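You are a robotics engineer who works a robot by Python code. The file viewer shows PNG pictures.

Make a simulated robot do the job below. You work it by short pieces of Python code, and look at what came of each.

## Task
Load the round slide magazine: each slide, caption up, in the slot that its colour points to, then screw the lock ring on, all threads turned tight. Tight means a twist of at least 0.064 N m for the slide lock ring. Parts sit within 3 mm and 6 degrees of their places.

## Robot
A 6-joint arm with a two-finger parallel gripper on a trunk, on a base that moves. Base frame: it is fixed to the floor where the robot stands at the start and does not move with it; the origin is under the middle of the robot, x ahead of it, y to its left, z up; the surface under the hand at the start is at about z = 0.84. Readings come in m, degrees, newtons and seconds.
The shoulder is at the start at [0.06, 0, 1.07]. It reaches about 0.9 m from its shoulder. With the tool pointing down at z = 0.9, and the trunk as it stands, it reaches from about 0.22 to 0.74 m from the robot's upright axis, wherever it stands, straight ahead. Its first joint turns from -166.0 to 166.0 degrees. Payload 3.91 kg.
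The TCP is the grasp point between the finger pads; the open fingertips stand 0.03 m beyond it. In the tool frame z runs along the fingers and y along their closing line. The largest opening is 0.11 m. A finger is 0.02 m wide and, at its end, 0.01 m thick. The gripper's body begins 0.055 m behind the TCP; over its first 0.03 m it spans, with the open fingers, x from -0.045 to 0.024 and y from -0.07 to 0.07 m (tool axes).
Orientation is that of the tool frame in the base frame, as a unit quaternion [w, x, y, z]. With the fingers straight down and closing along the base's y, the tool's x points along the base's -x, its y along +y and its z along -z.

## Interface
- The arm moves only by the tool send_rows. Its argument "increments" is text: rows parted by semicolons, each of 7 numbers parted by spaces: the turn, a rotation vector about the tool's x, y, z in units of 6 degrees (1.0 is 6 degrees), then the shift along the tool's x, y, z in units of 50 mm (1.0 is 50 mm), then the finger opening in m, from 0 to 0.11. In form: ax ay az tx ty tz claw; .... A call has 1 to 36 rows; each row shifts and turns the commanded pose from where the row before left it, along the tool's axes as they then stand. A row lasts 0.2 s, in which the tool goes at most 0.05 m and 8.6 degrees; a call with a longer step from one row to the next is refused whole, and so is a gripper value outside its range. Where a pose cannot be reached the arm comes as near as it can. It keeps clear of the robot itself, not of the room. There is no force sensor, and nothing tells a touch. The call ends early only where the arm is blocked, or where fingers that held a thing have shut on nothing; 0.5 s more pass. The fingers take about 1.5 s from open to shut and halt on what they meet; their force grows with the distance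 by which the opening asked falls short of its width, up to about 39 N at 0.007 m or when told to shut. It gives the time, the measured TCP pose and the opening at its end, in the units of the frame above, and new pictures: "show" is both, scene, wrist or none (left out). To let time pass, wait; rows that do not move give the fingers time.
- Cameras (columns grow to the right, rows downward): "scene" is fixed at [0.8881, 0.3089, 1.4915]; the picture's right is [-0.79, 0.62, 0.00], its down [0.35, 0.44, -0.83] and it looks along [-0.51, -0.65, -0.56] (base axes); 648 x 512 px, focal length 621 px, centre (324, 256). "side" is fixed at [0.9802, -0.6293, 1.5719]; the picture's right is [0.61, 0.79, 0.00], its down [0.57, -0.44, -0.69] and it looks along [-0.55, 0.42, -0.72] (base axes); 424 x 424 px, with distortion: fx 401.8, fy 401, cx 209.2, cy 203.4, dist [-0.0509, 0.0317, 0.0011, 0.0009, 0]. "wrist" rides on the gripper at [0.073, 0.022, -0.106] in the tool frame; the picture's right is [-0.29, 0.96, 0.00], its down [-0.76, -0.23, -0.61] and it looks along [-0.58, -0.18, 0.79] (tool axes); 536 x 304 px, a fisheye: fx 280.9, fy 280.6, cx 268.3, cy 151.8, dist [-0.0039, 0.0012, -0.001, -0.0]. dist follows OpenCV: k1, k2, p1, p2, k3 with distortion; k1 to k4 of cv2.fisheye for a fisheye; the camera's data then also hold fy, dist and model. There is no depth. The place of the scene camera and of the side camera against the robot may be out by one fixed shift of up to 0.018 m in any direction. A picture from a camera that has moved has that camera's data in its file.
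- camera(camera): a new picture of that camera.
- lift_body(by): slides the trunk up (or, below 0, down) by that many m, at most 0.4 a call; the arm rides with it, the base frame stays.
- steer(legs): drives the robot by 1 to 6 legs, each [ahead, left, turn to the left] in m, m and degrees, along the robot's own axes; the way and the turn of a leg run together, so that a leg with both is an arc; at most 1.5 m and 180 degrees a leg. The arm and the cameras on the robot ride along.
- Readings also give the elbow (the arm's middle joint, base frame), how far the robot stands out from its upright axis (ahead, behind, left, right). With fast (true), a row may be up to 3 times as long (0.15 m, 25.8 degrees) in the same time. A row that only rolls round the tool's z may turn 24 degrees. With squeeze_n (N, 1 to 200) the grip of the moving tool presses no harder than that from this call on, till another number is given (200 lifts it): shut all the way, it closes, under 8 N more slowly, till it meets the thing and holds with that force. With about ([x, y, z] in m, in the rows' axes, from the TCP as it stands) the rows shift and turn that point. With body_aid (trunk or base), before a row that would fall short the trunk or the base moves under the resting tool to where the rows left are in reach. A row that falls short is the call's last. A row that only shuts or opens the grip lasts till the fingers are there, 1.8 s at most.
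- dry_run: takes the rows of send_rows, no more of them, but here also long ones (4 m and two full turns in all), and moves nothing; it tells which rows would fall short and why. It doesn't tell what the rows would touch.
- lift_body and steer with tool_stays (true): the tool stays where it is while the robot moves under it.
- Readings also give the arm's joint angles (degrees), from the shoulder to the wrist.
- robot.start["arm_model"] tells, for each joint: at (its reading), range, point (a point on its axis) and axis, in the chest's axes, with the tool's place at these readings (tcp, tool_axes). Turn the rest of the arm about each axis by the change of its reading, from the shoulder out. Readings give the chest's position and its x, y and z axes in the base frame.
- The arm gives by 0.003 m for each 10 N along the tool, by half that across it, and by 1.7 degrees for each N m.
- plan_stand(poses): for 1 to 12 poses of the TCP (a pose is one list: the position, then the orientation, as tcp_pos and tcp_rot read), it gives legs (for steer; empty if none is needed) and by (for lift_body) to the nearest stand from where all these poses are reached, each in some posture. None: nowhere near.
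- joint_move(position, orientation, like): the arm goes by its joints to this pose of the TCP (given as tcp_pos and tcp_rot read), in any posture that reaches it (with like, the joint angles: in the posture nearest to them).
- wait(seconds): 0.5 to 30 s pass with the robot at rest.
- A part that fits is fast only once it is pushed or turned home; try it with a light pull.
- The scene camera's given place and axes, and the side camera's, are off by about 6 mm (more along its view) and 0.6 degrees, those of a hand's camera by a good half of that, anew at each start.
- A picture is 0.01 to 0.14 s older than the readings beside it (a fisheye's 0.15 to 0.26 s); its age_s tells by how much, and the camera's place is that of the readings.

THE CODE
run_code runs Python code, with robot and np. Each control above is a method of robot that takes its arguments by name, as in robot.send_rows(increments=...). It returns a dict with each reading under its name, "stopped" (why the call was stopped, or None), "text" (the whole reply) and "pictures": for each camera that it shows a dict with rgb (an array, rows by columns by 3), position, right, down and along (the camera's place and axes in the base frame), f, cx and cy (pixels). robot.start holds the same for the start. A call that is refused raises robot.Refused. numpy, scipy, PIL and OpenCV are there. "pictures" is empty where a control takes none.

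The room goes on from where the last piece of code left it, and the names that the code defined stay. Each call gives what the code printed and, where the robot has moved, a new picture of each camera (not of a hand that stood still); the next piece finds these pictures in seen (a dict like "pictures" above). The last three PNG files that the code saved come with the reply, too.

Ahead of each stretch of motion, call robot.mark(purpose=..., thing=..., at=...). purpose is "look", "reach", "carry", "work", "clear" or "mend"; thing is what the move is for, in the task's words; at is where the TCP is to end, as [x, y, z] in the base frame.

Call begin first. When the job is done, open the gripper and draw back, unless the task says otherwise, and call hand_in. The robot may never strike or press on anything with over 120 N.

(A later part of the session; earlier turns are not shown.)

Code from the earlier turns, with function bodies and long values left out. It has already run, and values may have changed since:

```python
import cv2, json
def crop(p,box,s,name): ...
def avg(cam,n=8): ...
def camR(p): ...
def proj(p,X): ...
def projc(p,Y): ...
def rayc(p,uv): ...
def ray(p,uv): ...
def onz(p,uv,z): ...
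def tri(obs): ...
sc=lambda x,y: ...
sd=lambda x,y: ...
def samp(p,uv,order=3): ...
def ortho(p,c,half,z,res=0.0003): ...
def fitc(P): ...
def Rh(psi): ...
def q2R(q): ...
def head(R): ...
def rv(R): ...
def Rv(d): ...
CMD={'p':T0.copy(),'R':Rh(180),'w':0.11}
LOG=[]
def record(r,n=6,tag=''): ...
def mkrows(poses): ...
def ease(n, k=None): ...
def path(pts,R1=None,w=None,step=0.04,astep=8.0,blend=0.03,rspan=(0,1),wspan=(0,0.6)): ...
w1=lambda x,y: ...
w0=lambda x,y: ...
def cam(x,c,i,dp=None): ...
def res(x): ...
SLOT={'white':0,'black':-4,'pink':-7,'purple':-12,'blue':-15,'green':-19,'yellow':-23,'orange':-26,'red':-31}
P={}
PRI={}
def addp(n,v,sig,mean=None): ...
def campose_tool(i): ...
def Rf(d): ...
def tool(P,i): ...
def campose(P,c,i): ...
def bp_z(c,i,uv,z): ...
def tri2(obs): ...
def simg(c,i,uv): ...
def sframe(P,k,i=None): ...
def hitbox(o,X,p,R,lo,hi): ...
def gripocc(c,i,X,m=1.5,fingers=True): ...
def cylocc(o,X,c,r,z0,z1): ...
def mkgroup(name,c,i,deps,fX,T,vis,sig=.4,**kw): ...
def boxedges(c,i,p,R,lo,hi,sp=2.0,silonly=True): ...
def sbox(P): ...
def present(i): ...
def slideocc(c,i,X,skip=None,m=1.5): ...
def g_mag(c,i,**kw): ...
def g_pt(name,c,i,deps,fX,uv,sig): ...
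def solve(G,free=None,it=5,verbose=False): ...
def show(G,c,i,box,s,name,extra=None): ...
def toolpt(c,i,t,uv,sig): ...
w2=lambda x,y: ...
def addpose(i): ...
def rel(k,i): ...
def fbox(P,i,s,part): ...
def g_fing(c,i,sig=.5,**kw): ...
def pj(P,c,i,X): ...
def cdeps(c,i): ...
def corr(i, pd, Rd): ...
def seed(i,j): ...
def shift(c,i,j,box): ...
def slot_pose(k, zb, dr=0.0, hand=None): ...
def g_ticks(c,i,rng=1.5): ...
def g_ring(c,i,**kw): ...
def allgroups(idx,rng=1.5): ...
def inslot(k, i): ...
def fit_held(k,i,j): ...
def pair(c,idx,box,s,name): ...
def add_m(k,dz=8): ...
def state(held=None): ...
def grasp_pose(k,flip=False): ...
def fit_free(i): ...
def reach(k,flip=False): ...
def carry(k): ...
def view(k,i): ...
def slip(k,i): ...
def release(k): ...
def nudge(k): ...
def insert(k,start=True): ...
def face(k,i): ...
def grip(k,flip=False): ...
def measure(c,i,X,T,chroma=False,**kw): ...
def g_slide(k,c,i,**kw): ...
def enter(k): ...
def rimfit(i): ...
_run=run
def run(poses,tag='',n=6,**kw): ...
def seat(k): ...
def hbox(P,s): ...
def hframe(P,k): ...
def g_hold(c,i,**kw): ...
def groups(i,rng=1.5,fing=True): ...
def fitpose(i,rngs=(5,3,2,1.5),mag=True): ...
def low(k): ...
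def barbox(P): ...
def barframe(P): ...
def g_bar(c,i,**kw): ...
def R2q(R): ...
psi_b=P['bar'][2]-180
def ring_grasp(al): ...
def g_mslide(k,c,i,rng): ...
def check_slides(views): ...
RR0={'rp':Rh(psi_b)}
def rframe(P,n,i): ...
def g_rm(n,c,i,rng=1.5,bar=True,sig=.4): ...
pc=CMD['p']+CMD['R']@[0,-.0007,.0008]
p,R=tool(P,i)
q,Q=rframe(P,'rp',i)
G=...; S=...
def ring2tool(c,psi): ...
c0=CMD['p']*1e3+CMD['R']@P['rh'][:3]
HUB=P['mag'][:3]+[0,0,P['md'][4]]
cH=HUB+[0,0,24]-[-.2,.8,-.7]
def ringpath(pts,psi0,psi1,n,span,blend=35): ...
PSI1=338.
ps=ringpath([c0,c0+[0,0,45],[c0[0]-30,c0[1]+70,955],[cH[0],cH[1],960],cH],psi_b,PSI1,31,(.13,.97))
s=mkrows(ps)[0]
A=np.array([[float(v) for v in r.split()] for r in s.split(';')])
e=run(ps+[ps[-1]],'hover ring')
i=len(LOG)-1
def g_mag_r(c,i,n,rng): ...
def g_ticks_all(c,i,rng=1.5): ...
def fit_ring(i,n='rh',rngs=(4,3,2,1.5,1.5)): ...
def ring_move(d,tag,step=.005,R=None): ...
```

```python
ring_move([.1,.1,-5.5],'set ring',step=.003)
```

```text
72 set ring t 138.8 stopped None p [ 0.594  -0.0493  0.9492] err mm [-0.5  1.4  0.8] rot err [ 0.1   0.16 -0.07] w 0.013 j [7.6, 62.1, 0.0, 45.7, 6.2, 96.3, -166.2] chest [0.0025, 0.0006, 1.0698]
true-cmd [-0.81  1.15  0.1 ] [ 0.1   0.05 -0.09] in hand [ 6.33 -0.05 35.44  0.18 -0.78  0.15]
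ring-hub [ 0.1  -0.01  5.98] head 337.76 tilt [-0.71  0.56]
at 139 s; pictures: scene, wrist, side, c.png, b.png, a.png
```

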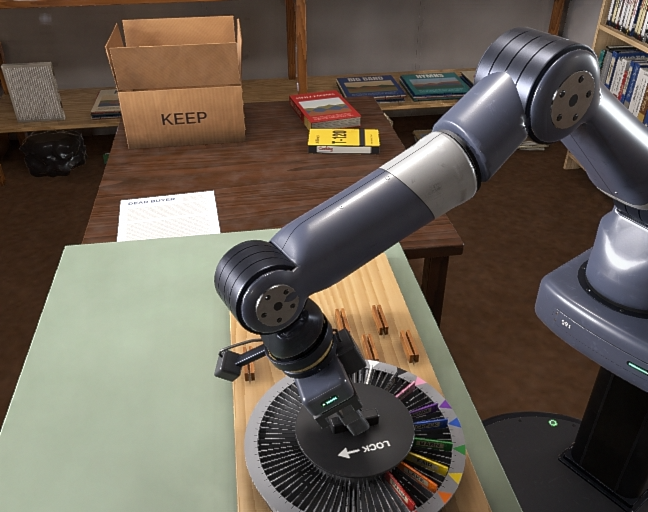

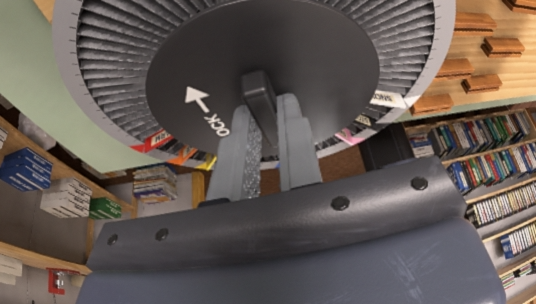

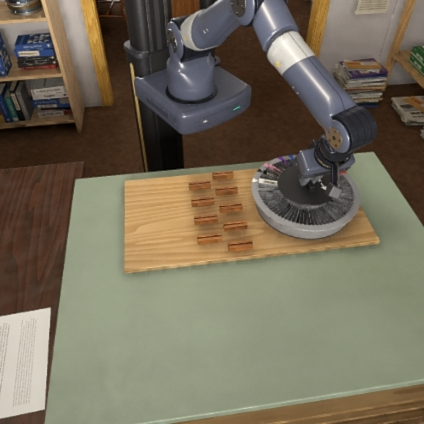

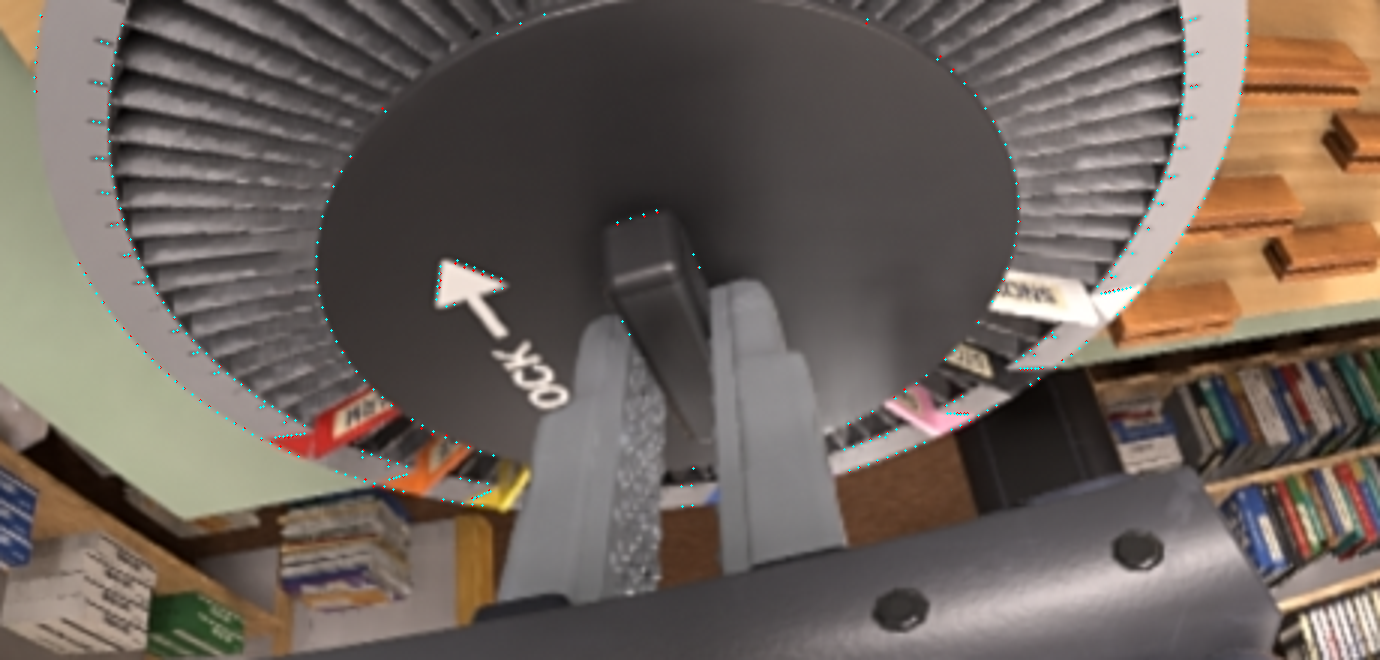

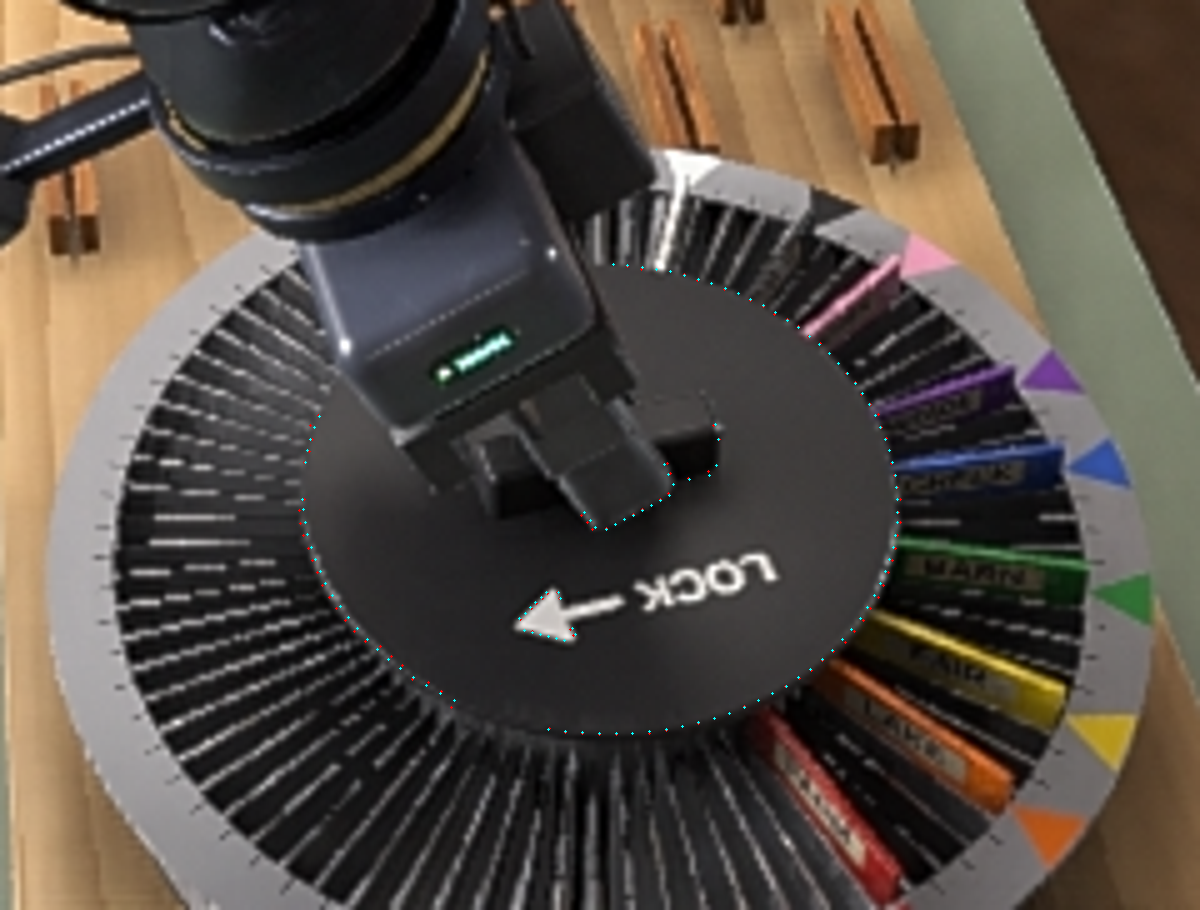

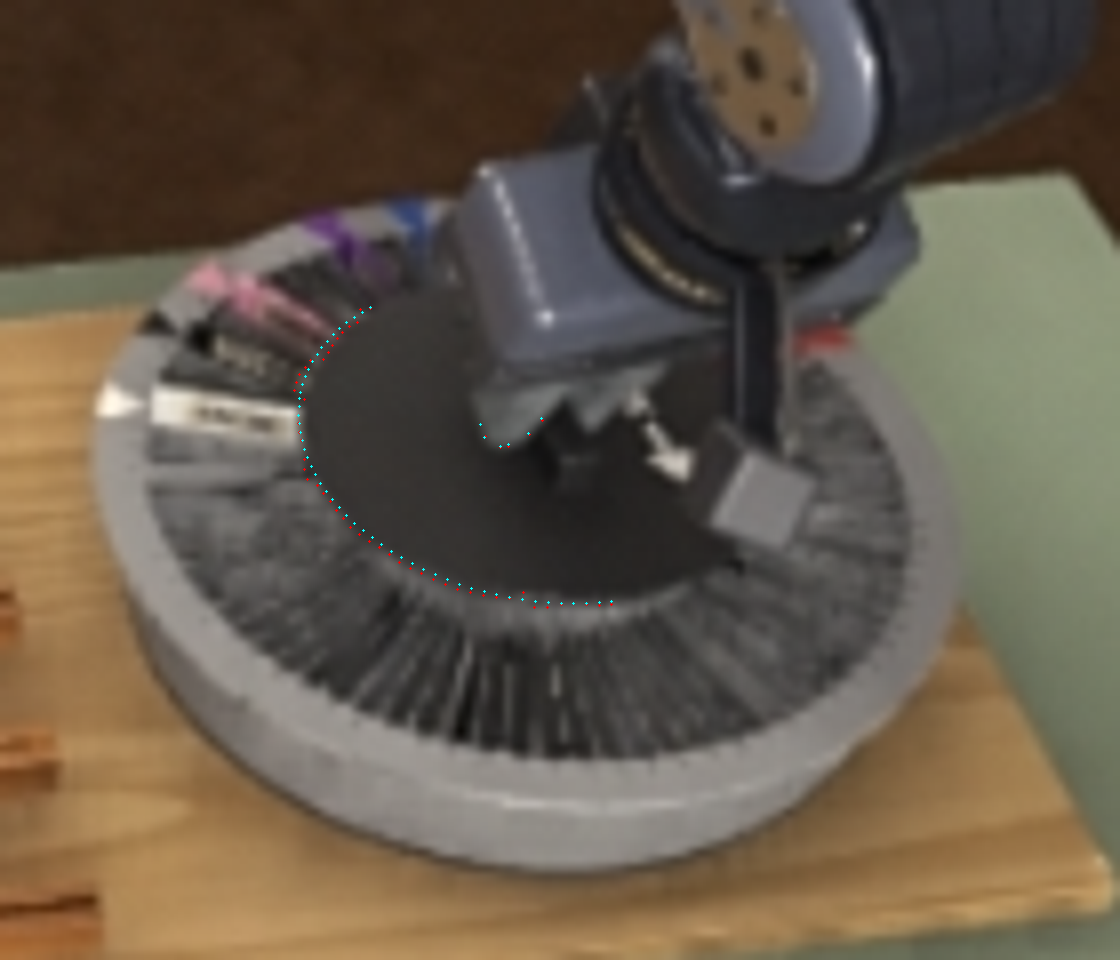

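```python
q,Q=LOG[72]['ring']; OFFR=np.array([-.5,.8,-1.2]); psi=337.9
F0=CMD['p']*1e3+CMD['R'][:,2]*30+[0,0,2.]; F1=np.r_[HUB[:2],q[2]+1.4+2.6]-OFFR
ps=[(CMD['p']+[0,0,.0012],CMD['R'],.022),(CMD['p']+[0,0,.002],CMD['R'],.022)]
for u in ease(5,1):
    al=25*(1-u); R=Rh(psi)@Rv([0,-al,0]); F=F0+(F1-F0)*u; ps.append(((F-30*R[:,2])/1e3,R,.022)); print((F[2]-10*np.sin(np.radians(al))+OFFR[2]-q[2]-1.4).round(1),end=' ')
print(robot.dry_run(increments=mkrows(ps)[0])['text'])
robot.mark(purpose='reach',thing='lock ring',at=ps[-1][0].tolist())
e=run(ps+[ps[-1]],'upright ring'); e['present']=state(); i=len(LOG)-1; addpose(i)
P['T%d'%i]=np.r_[e['cp']*1e3+OFFR-e['bp'],0,0,0]
RR0['rh2']=np.eye(3); addp('rh2',[0,0,34,0,0,0],[1.5,1.5,3,1,1,3])
fit_ring(i,'rh2')
```

```text
2.6 2.6 2.6 2.6 2.6 every row is in reach
73 upright ring t 140.6 stopped None p [ 0.5836 -0.0442  0.9474] err mm [-1.9  2.5 -1.5] rot err [-0.02 -0.11  0.05] w 0.0221 j [4.9, 46.9, 0.0, 71.7, 0.1, 61.5, -162.9] chest [0.0024, 0.0007, 1.0696]
true-cmd [-0.85  1.19 -1.79] [ 0.27  0.72 -0.01] in hand [ 1.23  0.38 33.27  0.52 -0.54 -0.98]
ring-hub [ 0.23 -0.27  6.11] head 338.87 tilt [-1.02  0.95]
at 141 s; pictures: scene, wrist, side, c.png, b.png, a.png
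```

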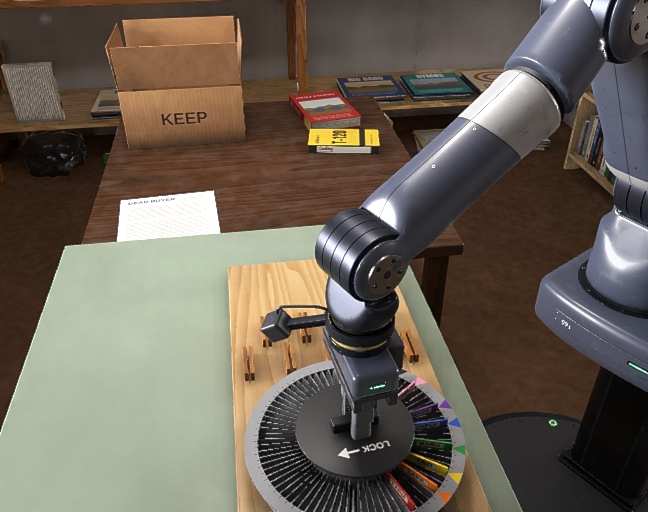

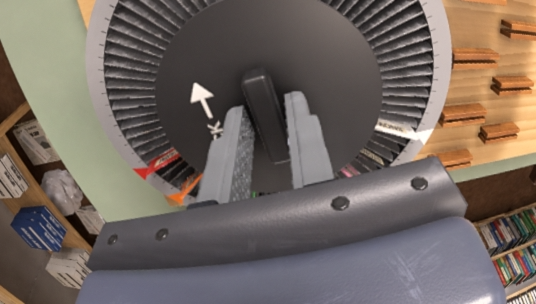

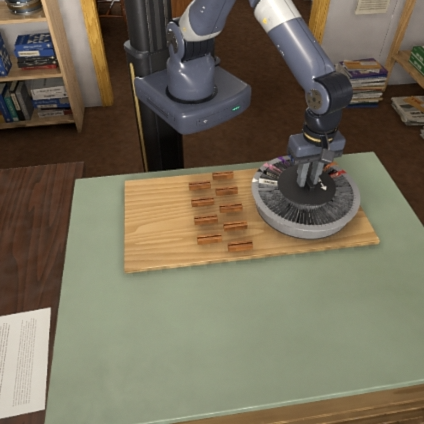

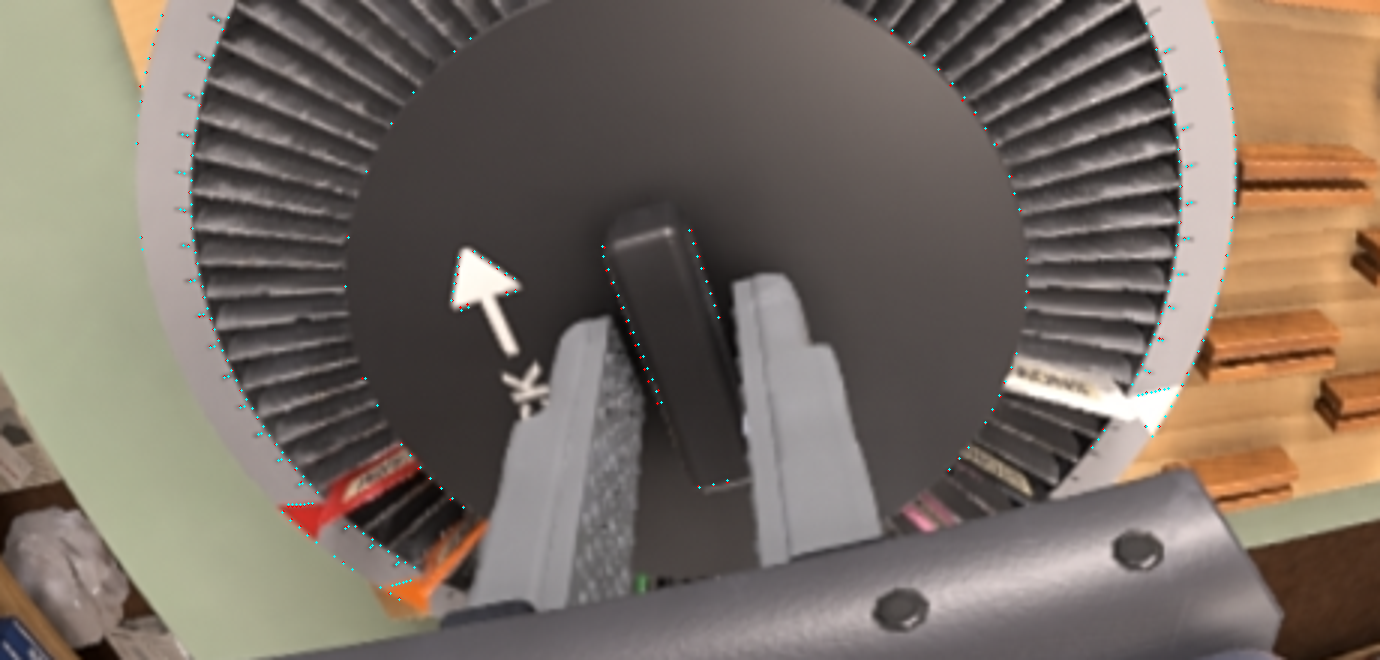

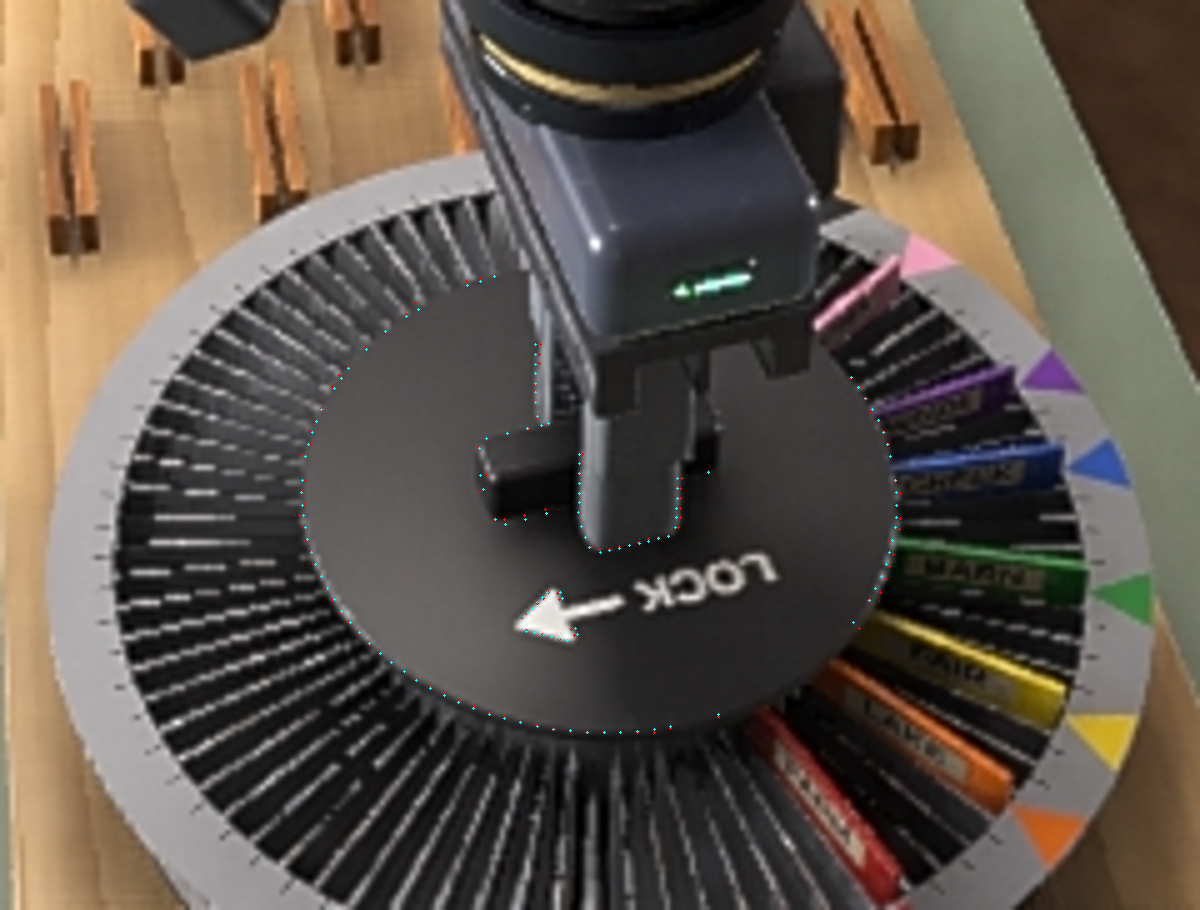

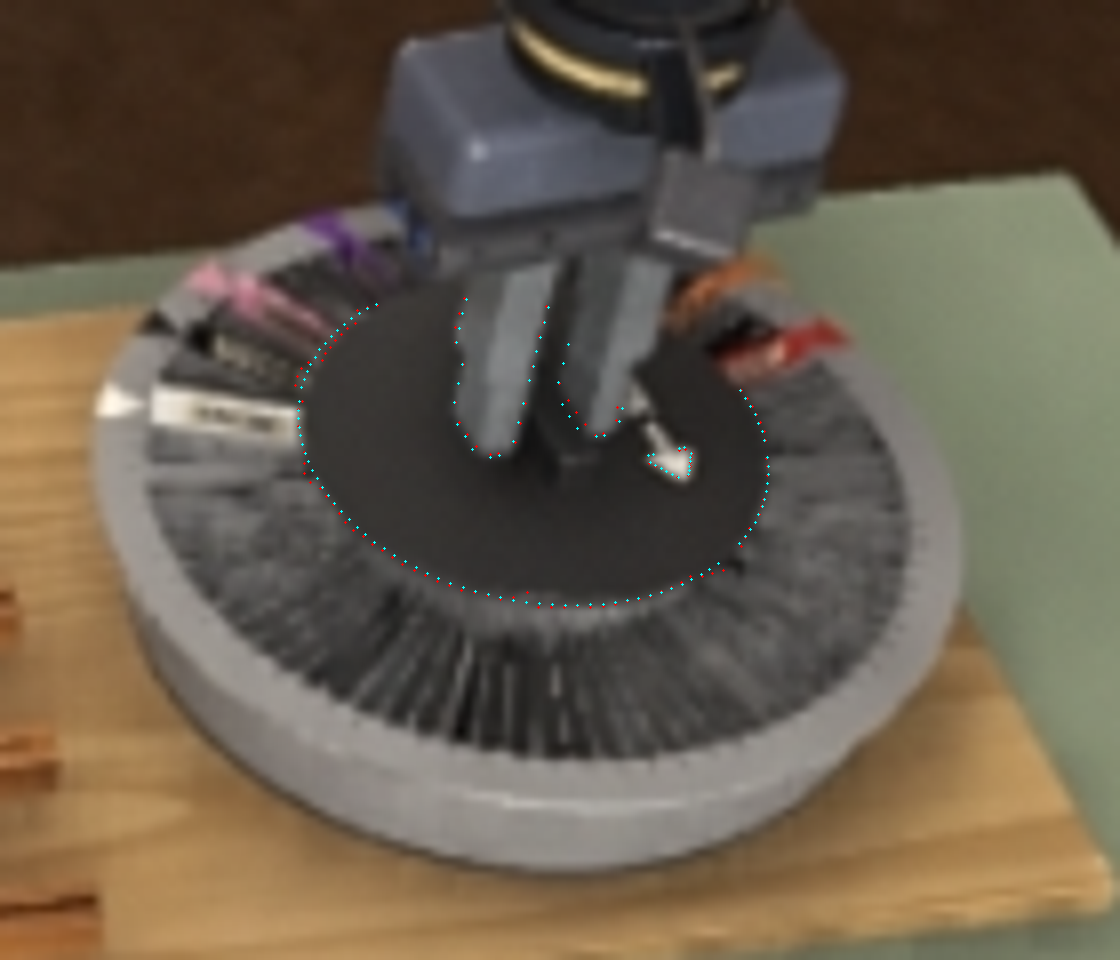

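```python
pc=CMD['p']+[.0005,-.0005,0]
robot.mark(purpose='work',thing='lock ring',at=(pc-[0,0,.003]).tolist())
e=run([(pc,CMD['R'],.018),(pc,CMD['R'],0.)],'close ring',squeeze_n=8); e['present']=state(); i=len(LOG)-1; seed(i,i-1); fit_ring(i,'rh2',rngs=(2,1.5)); I0=i
PRI['rh2']=(P['rh2'].copy(),np.array([1,.5,1,.3,.3,6]))
def turn(deg,dz=0,rate=12,tag='turn ring',**kw):
    i=len(LOG)-1; n=int(np.ceil(abs(deg)/(rate if dz==0 else 8))); h=head(CMD['R'])
    ps=[(CMD['p']-[0,0,dz*1e-3*(k+1)/n],Rh(h-deg*(k+1)/n),0.) for k in range(n)]
    e=_run(ps,tag,3,**kw); e['present']=state(); seed(i+1,i); return e
def arrow_shift(i,j):
    a=cv2.cvtColor(LOG[i]['wrist']['rgb'],cv2.COLOR_RGB2GRAY).astype(np.float32);b=cv2.cvtColor(LOG[j]['wrist']['rgb'],cv2.COLOR_RGB2GRAY).astype(np.float32)
    r=cv2.matchTemplate(b[40:160,160:250],a[78:120,186:218],cv2.TM_CCOEFF_NORMED); _,m,_,l=cv2.minMaxLoc(r)
    Wm=np.array([[1,0,l[0]+160],[0,1,l[1]+40]],np.float32); cc,Wm=cv2.findTransformECC(a[78:120,186:218].copy(),b,Wm,0,(3,100,1e-6),None,3)
    return (Wm[:,2]-[186,78]).round(2),round(cc,2)
e=turn(24,1.3); print(arrow_shift(I0,len(LOG)-1)); fit_ring(len(LOG)-1,'rh2')
```

```text
74 close ring t 141.6 stopped None p [ 0.5853 -0.044   0.9465] err mm [-0.7  3.2 -2.4] rot err [-0.04 -0.23  0.05] w 0.0135 j [5.0, 47.0, 0.0, 71.5, 0.1, 61.6, -163.1] chest [0.0025, 0.0008, 1.0696]
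true-cmd [-1.25  1.15 -2.13] [0.29 0.28 0.03] in hand [ 0.72  0.05 32.97  0.32 -0.91 -0.82]
ring-hub [ 0.24 -0.3   6.08] head 338.76 tilt [-1.01  0.92]
75 turn ring t 142.6 stopped None p [ 0.5857 -0.045   0.9459] err mm [-0.3  2.2 -1.7] rot err [-0.    0.    0.06] w 0.0135 j [5.0, 47.1, 0.0, 71.6, 0.0, 61.3, -138.8] chest [0.0022, 0.0008, 1.0697]
(array([0.09, 0.35]), 1.0)
true-cmd [-0.79  1.11 -1.3 ] [ 0.23  0.2  -0.02] in hand [ 0.4  -0.08 32.93 -0.   -0.96 -0.9 ]
ring-hub [ 0.43 -0.29  5.65] head 314.78 tilt [-0.87  0.92]
at 143 s; pictures: scene, wrist, side, c.png, b.png, a.png
```

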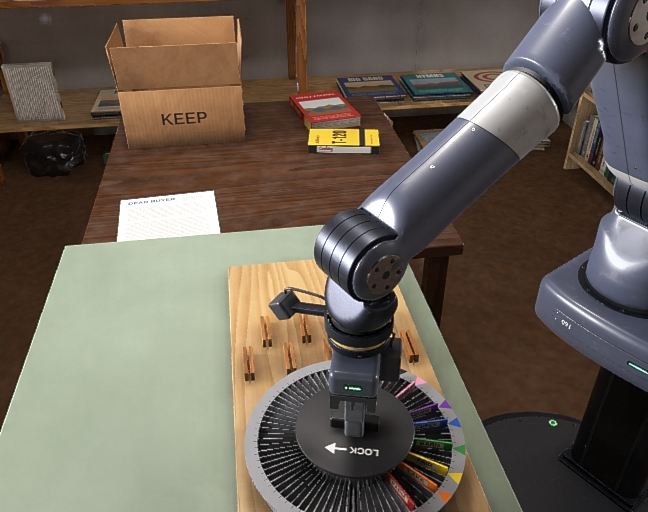

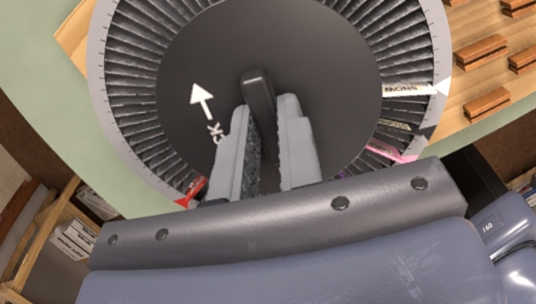

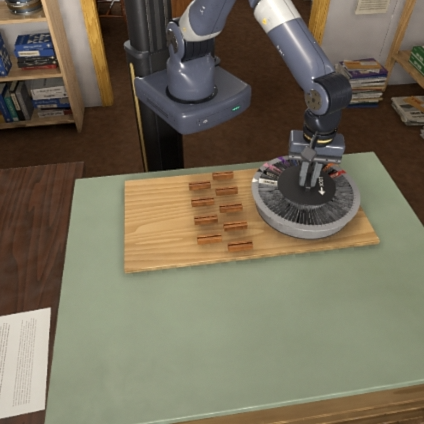

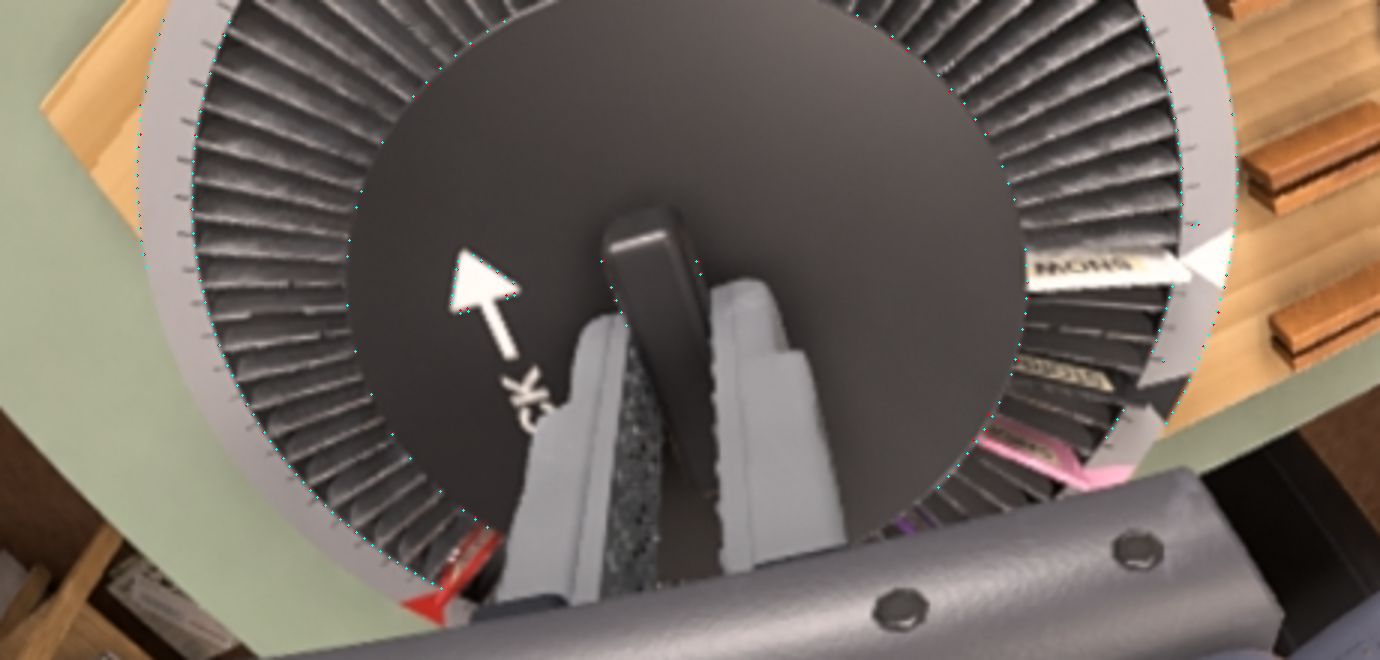

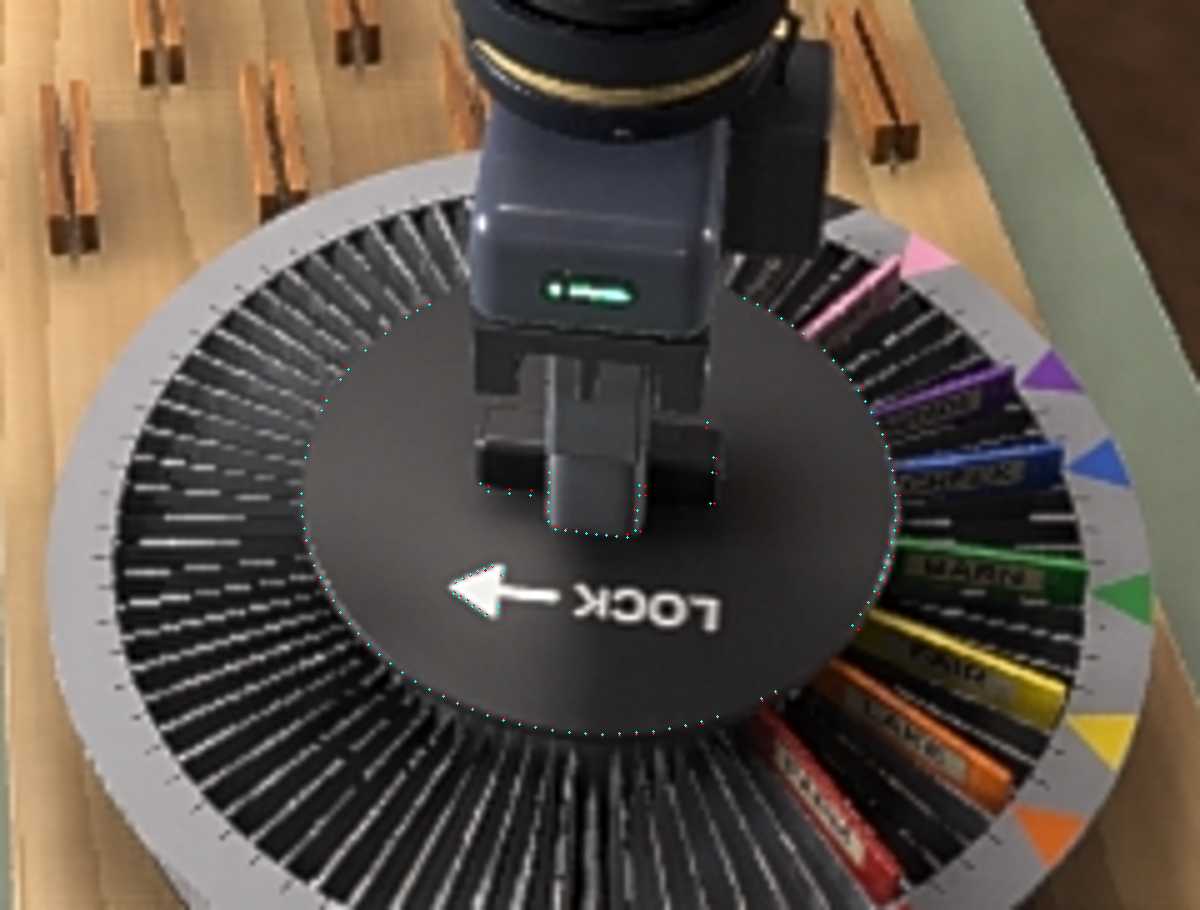

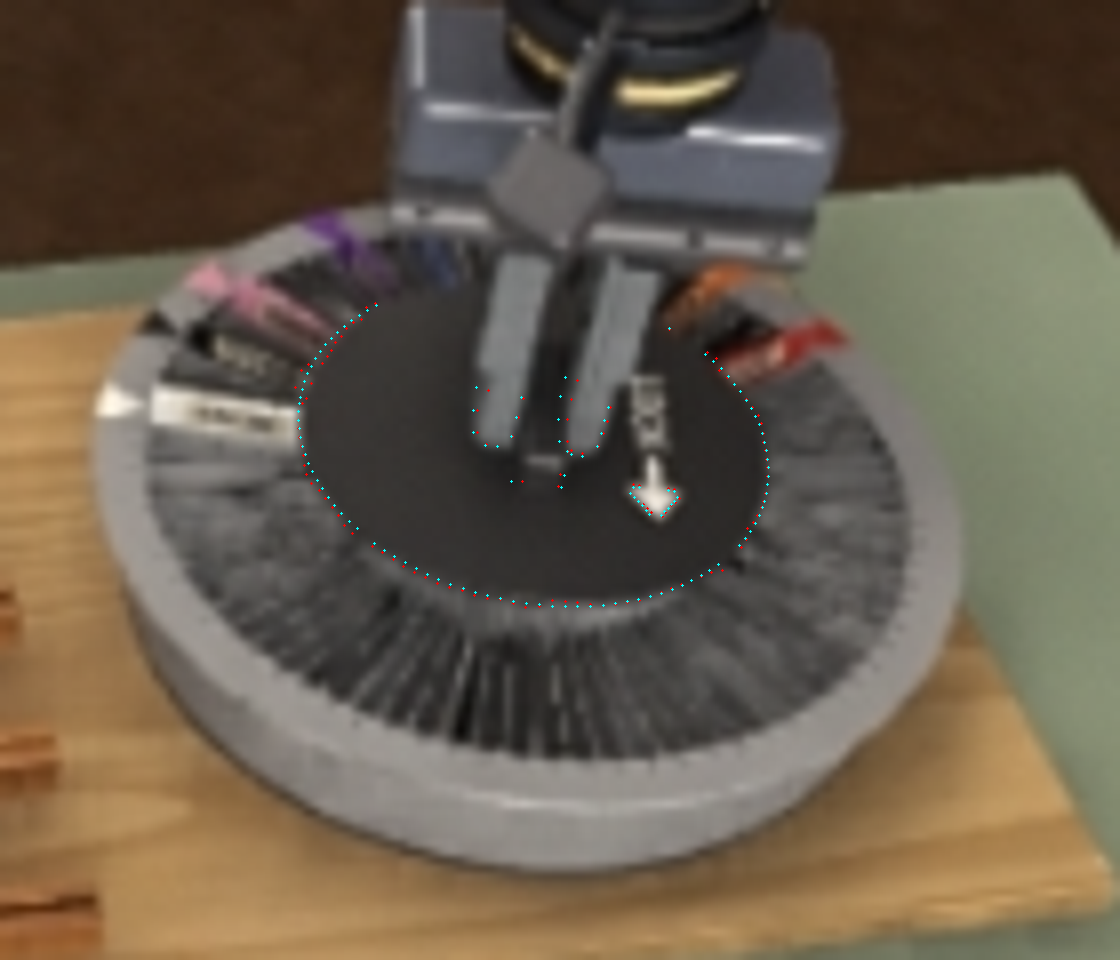

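```python
def wrist_only(i,n='rh2'):
    sv=P[n].copy(),P['T%d'%i].copy(),PRI[n]; PRI[n]=(PRI[n][0],np.array([2,2,2,2,2,8.]))
    for rng in (2,1.5):
        G=g_rm(n,'wrist',i,rng,bar=False)+g_mag_r('wrist',i,n,rng); solve(G,[n,'T%d'%i],it=4)
    q,Q=rframe(P,n,i); print('   wrist only',P[n].round(2),'ring-hub',(q-HUB).round(2),'tilt',np.degrees(Q[:2,2]).round(2)); P[n],P['T%d'%i],PRI[n]=sv
for i in (73,74,75): wrist_only(i)
def stroke(deg,dz):
    e=turn(deg,dz); i=len(LOG)-1; s,cc=arrow_shift(I0,i); print('   arrow',s,cc); fit_ring(i,'rh2'); wrist_only(i)
    lag=-rv(e['cR'].T@e['R'])[2]
    return e['r']['stopped'] or e['w']>.0142 or s[1]>2.0 or lag>.7
for _ in range(3):
    if stroke(24,.3): print('RESIST');break
```

```text
wrist only [ 0.77  0.23 33.12  0.12  0.66 -0.09] ring-hub [-0.07  0.14  6.27] tilt [-0.12  0.08]
   wrist only [ 0.46 -0.17 32.85 -0.16 -0.52 -0.54] ring-hub [0.08 0.07 6.2 ] tilt [-0.83  0.29]
   wrist only [ 0.38 -0.33 32.72 -0.62 -0.82 -0.57] ring-hub [0.45 0.23 5.9 ] tilt [-1.14  0.19]
76 turn ring t 143.5 stopped None p [ 0.5858 -0.045   0.9454] err mm [-0.2  2.2 -1.9] rot err [0.   0.   0.36] w 0.0135 j [5.0, 47.1, 0.0, 71.6, 0.0, 61.3, -114.6] chest [0.0026, 0.0006, 1.0696]
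   arrow [0.04 0.52] 1.0
true-cmd [-0.89  1.43 -1.55] [ 0.14  0.15 -0.12] in hand [ 0.51 -0.14 33.02 -0.23 -1.08 -1.15]
ring-hub [ 0.33 -0.23  5.01] head 290.92 tilt [-0.74  1.08]
   wrist only [ 0.53 -0.14 32.62 -0.49 -0.75 -0.96] ring-hub [ 0.15 -0.25  5.45] tilt [-0.75  0.64]
77 turn ring t 144.4 stopped None p [ 0.5846 -0.0458  0.9443] err mm [-1.4  1.4 -2.7] rot err [-0.08  0.08  0.36] w 0.0135 j [5.0, 47.2, 0.0, 71.5, 0.1, 61.3, -90.7] chest [0.0025, 0.0007, 1.0697]
   arrow [0.03 0.55] 1.0
true-cmd [-0.86  1.76 -1.75] [ 0.05  0.13 -0.02] in hand [ 0.55 -0.4  33.72  0.01 -0.94 -1.16]
ring-hub [ 0.42 -0.08  3.82] head 267.04 tilt [-0.06  0.99]
   wrist only [ 0.7  -0.36 33.76  0.23 -1.61 -1.76] ring-hub [ 0.21 -0.3   3.79] tilt [0.28 1.67]
78 turn ring t 145.3 stopped None p [ 0.5848 -0.0459  0.9438] err mm [-1.2  1.3 -2.9] rot err [-0.26 -0.02  0.15] w 0.0135 j [5.0, 47.3, 0.0, 71.4, 0.2, 61.4, -66.8] chest [0.0024, 0.0008, 1.0697]
   arrow [0.02 0.59] 1.0
true-cmd [-0.29  1.54 -1.91] [0.19 0.28 0.08] in hand [ 0.57 -0.2  33.24 -0.27 -0.32 -0.86]
ring-hub [ 0.45 -0.25  3.83] head 242.84 tilt [-0.38  0.6 ]
   wrist only [ 0.53 -0.04 32.72  0.03  0.55 -0.51] ring-hub [ 0.02 -0.08  4.35] tilt [-0.35 -0.35]
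at 145 s; pictures: scene, wrist, side, c.png, b.png, a.png
```

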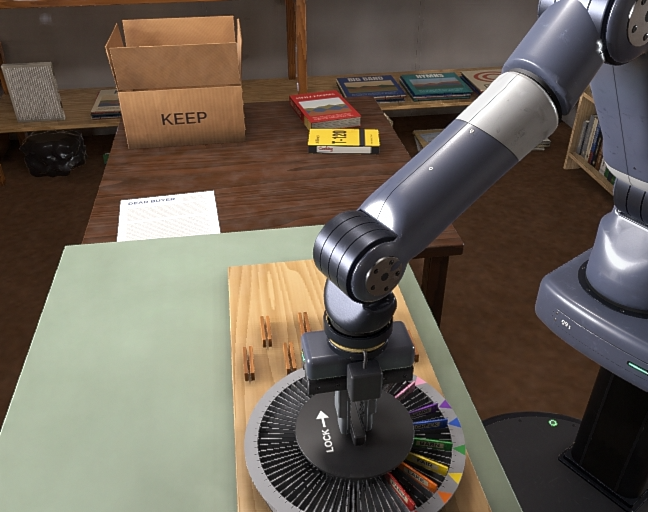

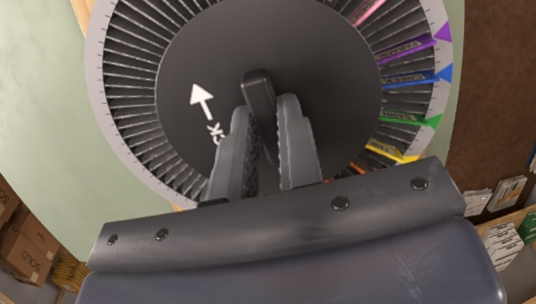

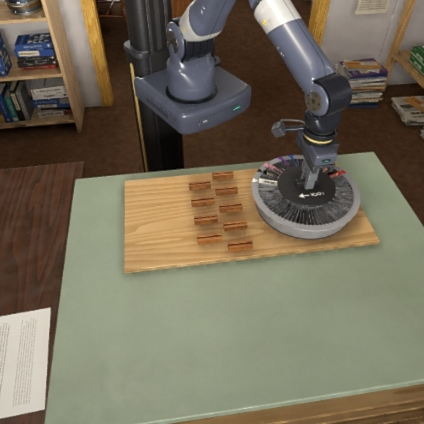

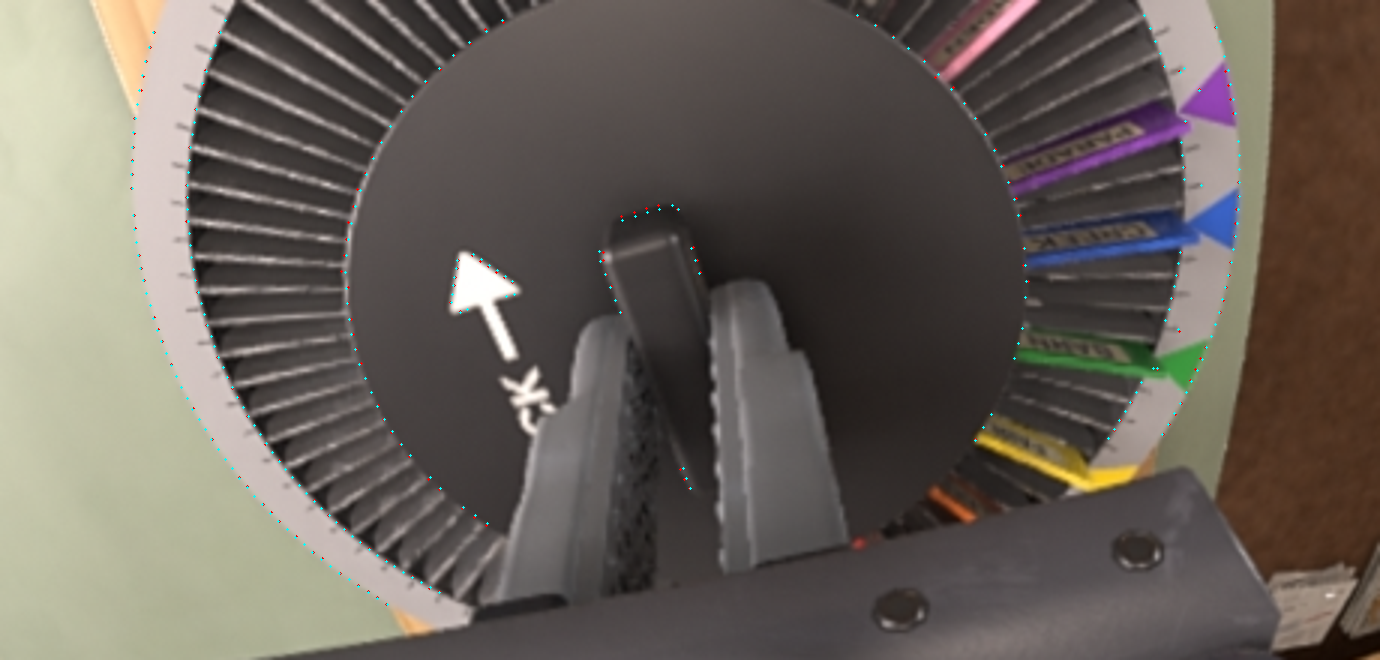

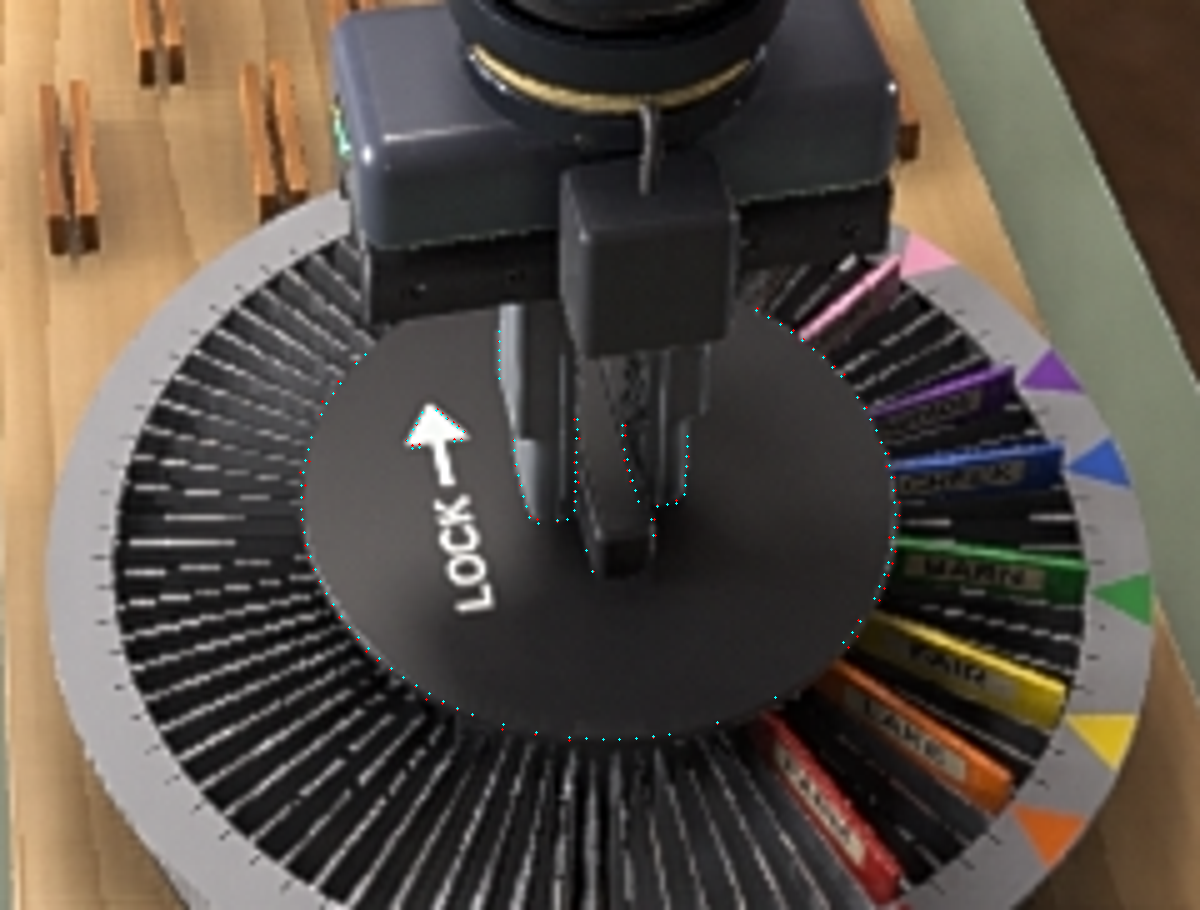

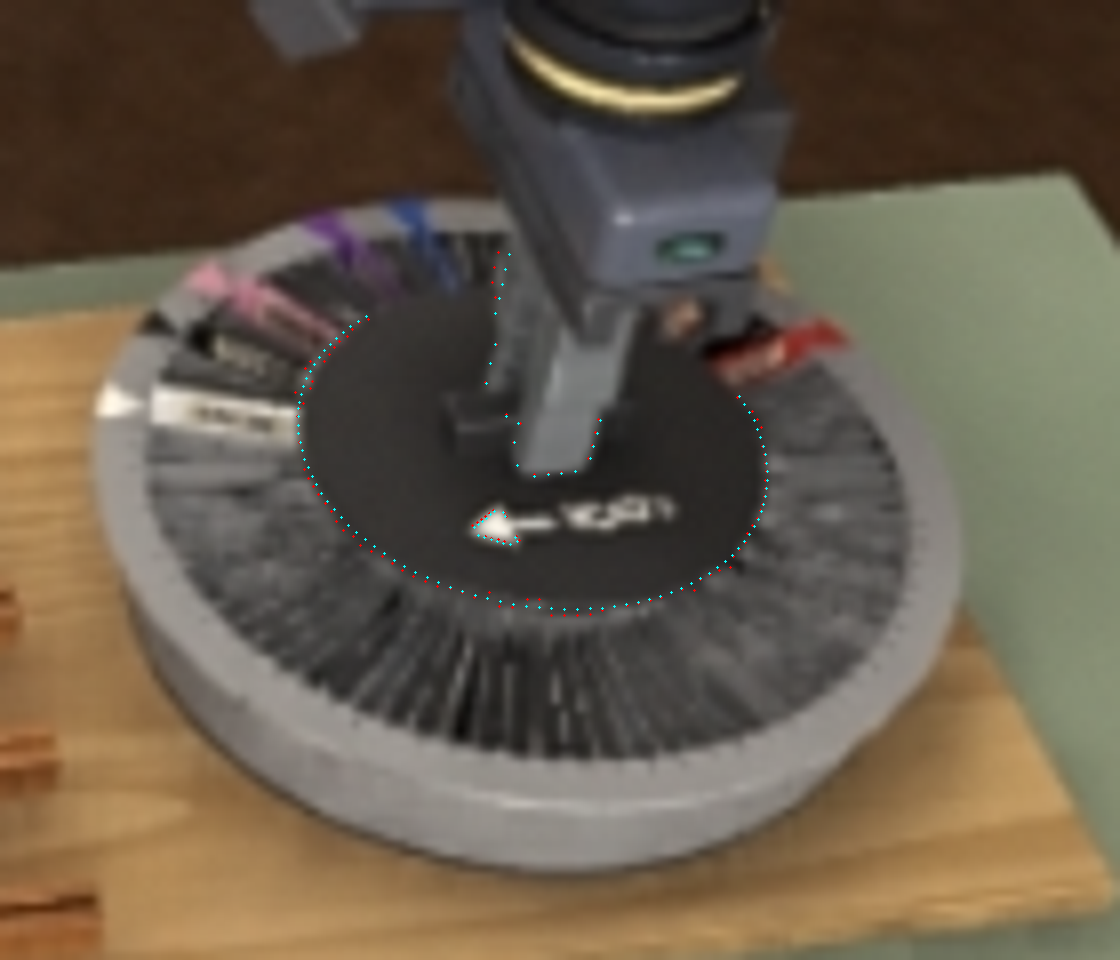

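```python
import inspect
print(CMD, len(LOG))
print(LOG[-1]['r']['text'] if 'text' in LOG[-1]['r'] else LOG[-1]['r'])
from PIL import Image
Image.fromarray(LOG[-1]['wrist']['rgb']).resize((1072,608)).save('a.png')
Image.fromarray(LOG[-1]['scene']['rgb']).resize((1296,1024)).save('b.png')
Image.fromarray(LOG[-1]['side']['rgb']).resize((848,848)).save('c.png')
```

```text
{'p': array([ 0.586 , -0.0472,  0.9467]), 'R': array([[-0.471 , -0.8821, -0.    ],
       [-0.8821,  0.471 ,  0.    ],
       [-0.    ,  0.    , -1.    ]]), 'w': 0.0} 79
clock: 145.3
tcp_pos: [0.5848, -0.0459, 0.9438]
tcp_rot: [-0.001, -0.513, 0.858, 0.002]
width: 0.0135
joint angles: [5.0, 47.3, 0.0, 71.4, 0.2, 61.4, -66.8]
elbow: [0.3089, -0.0244, 1.3385]
joints allow a turn about the tool's z of: [240.0, -100.0]
trunk travel left (down, up): [-0.51, 0.08]
robot x, y, heading: [-0.001, 0.0026, 0.2]
stands out: [0.647, 0.296, 0.296, 0.296]
chest position: [0.0024, 0.0008, 1.0697]
chest axes: [[1.0, 0.0001, -0.001], [-0.0001, 1.0, -0.0004], [0.001, 0.0004, 1.0]]
at 145 s; pictures: a.png, b.png, c.png
```

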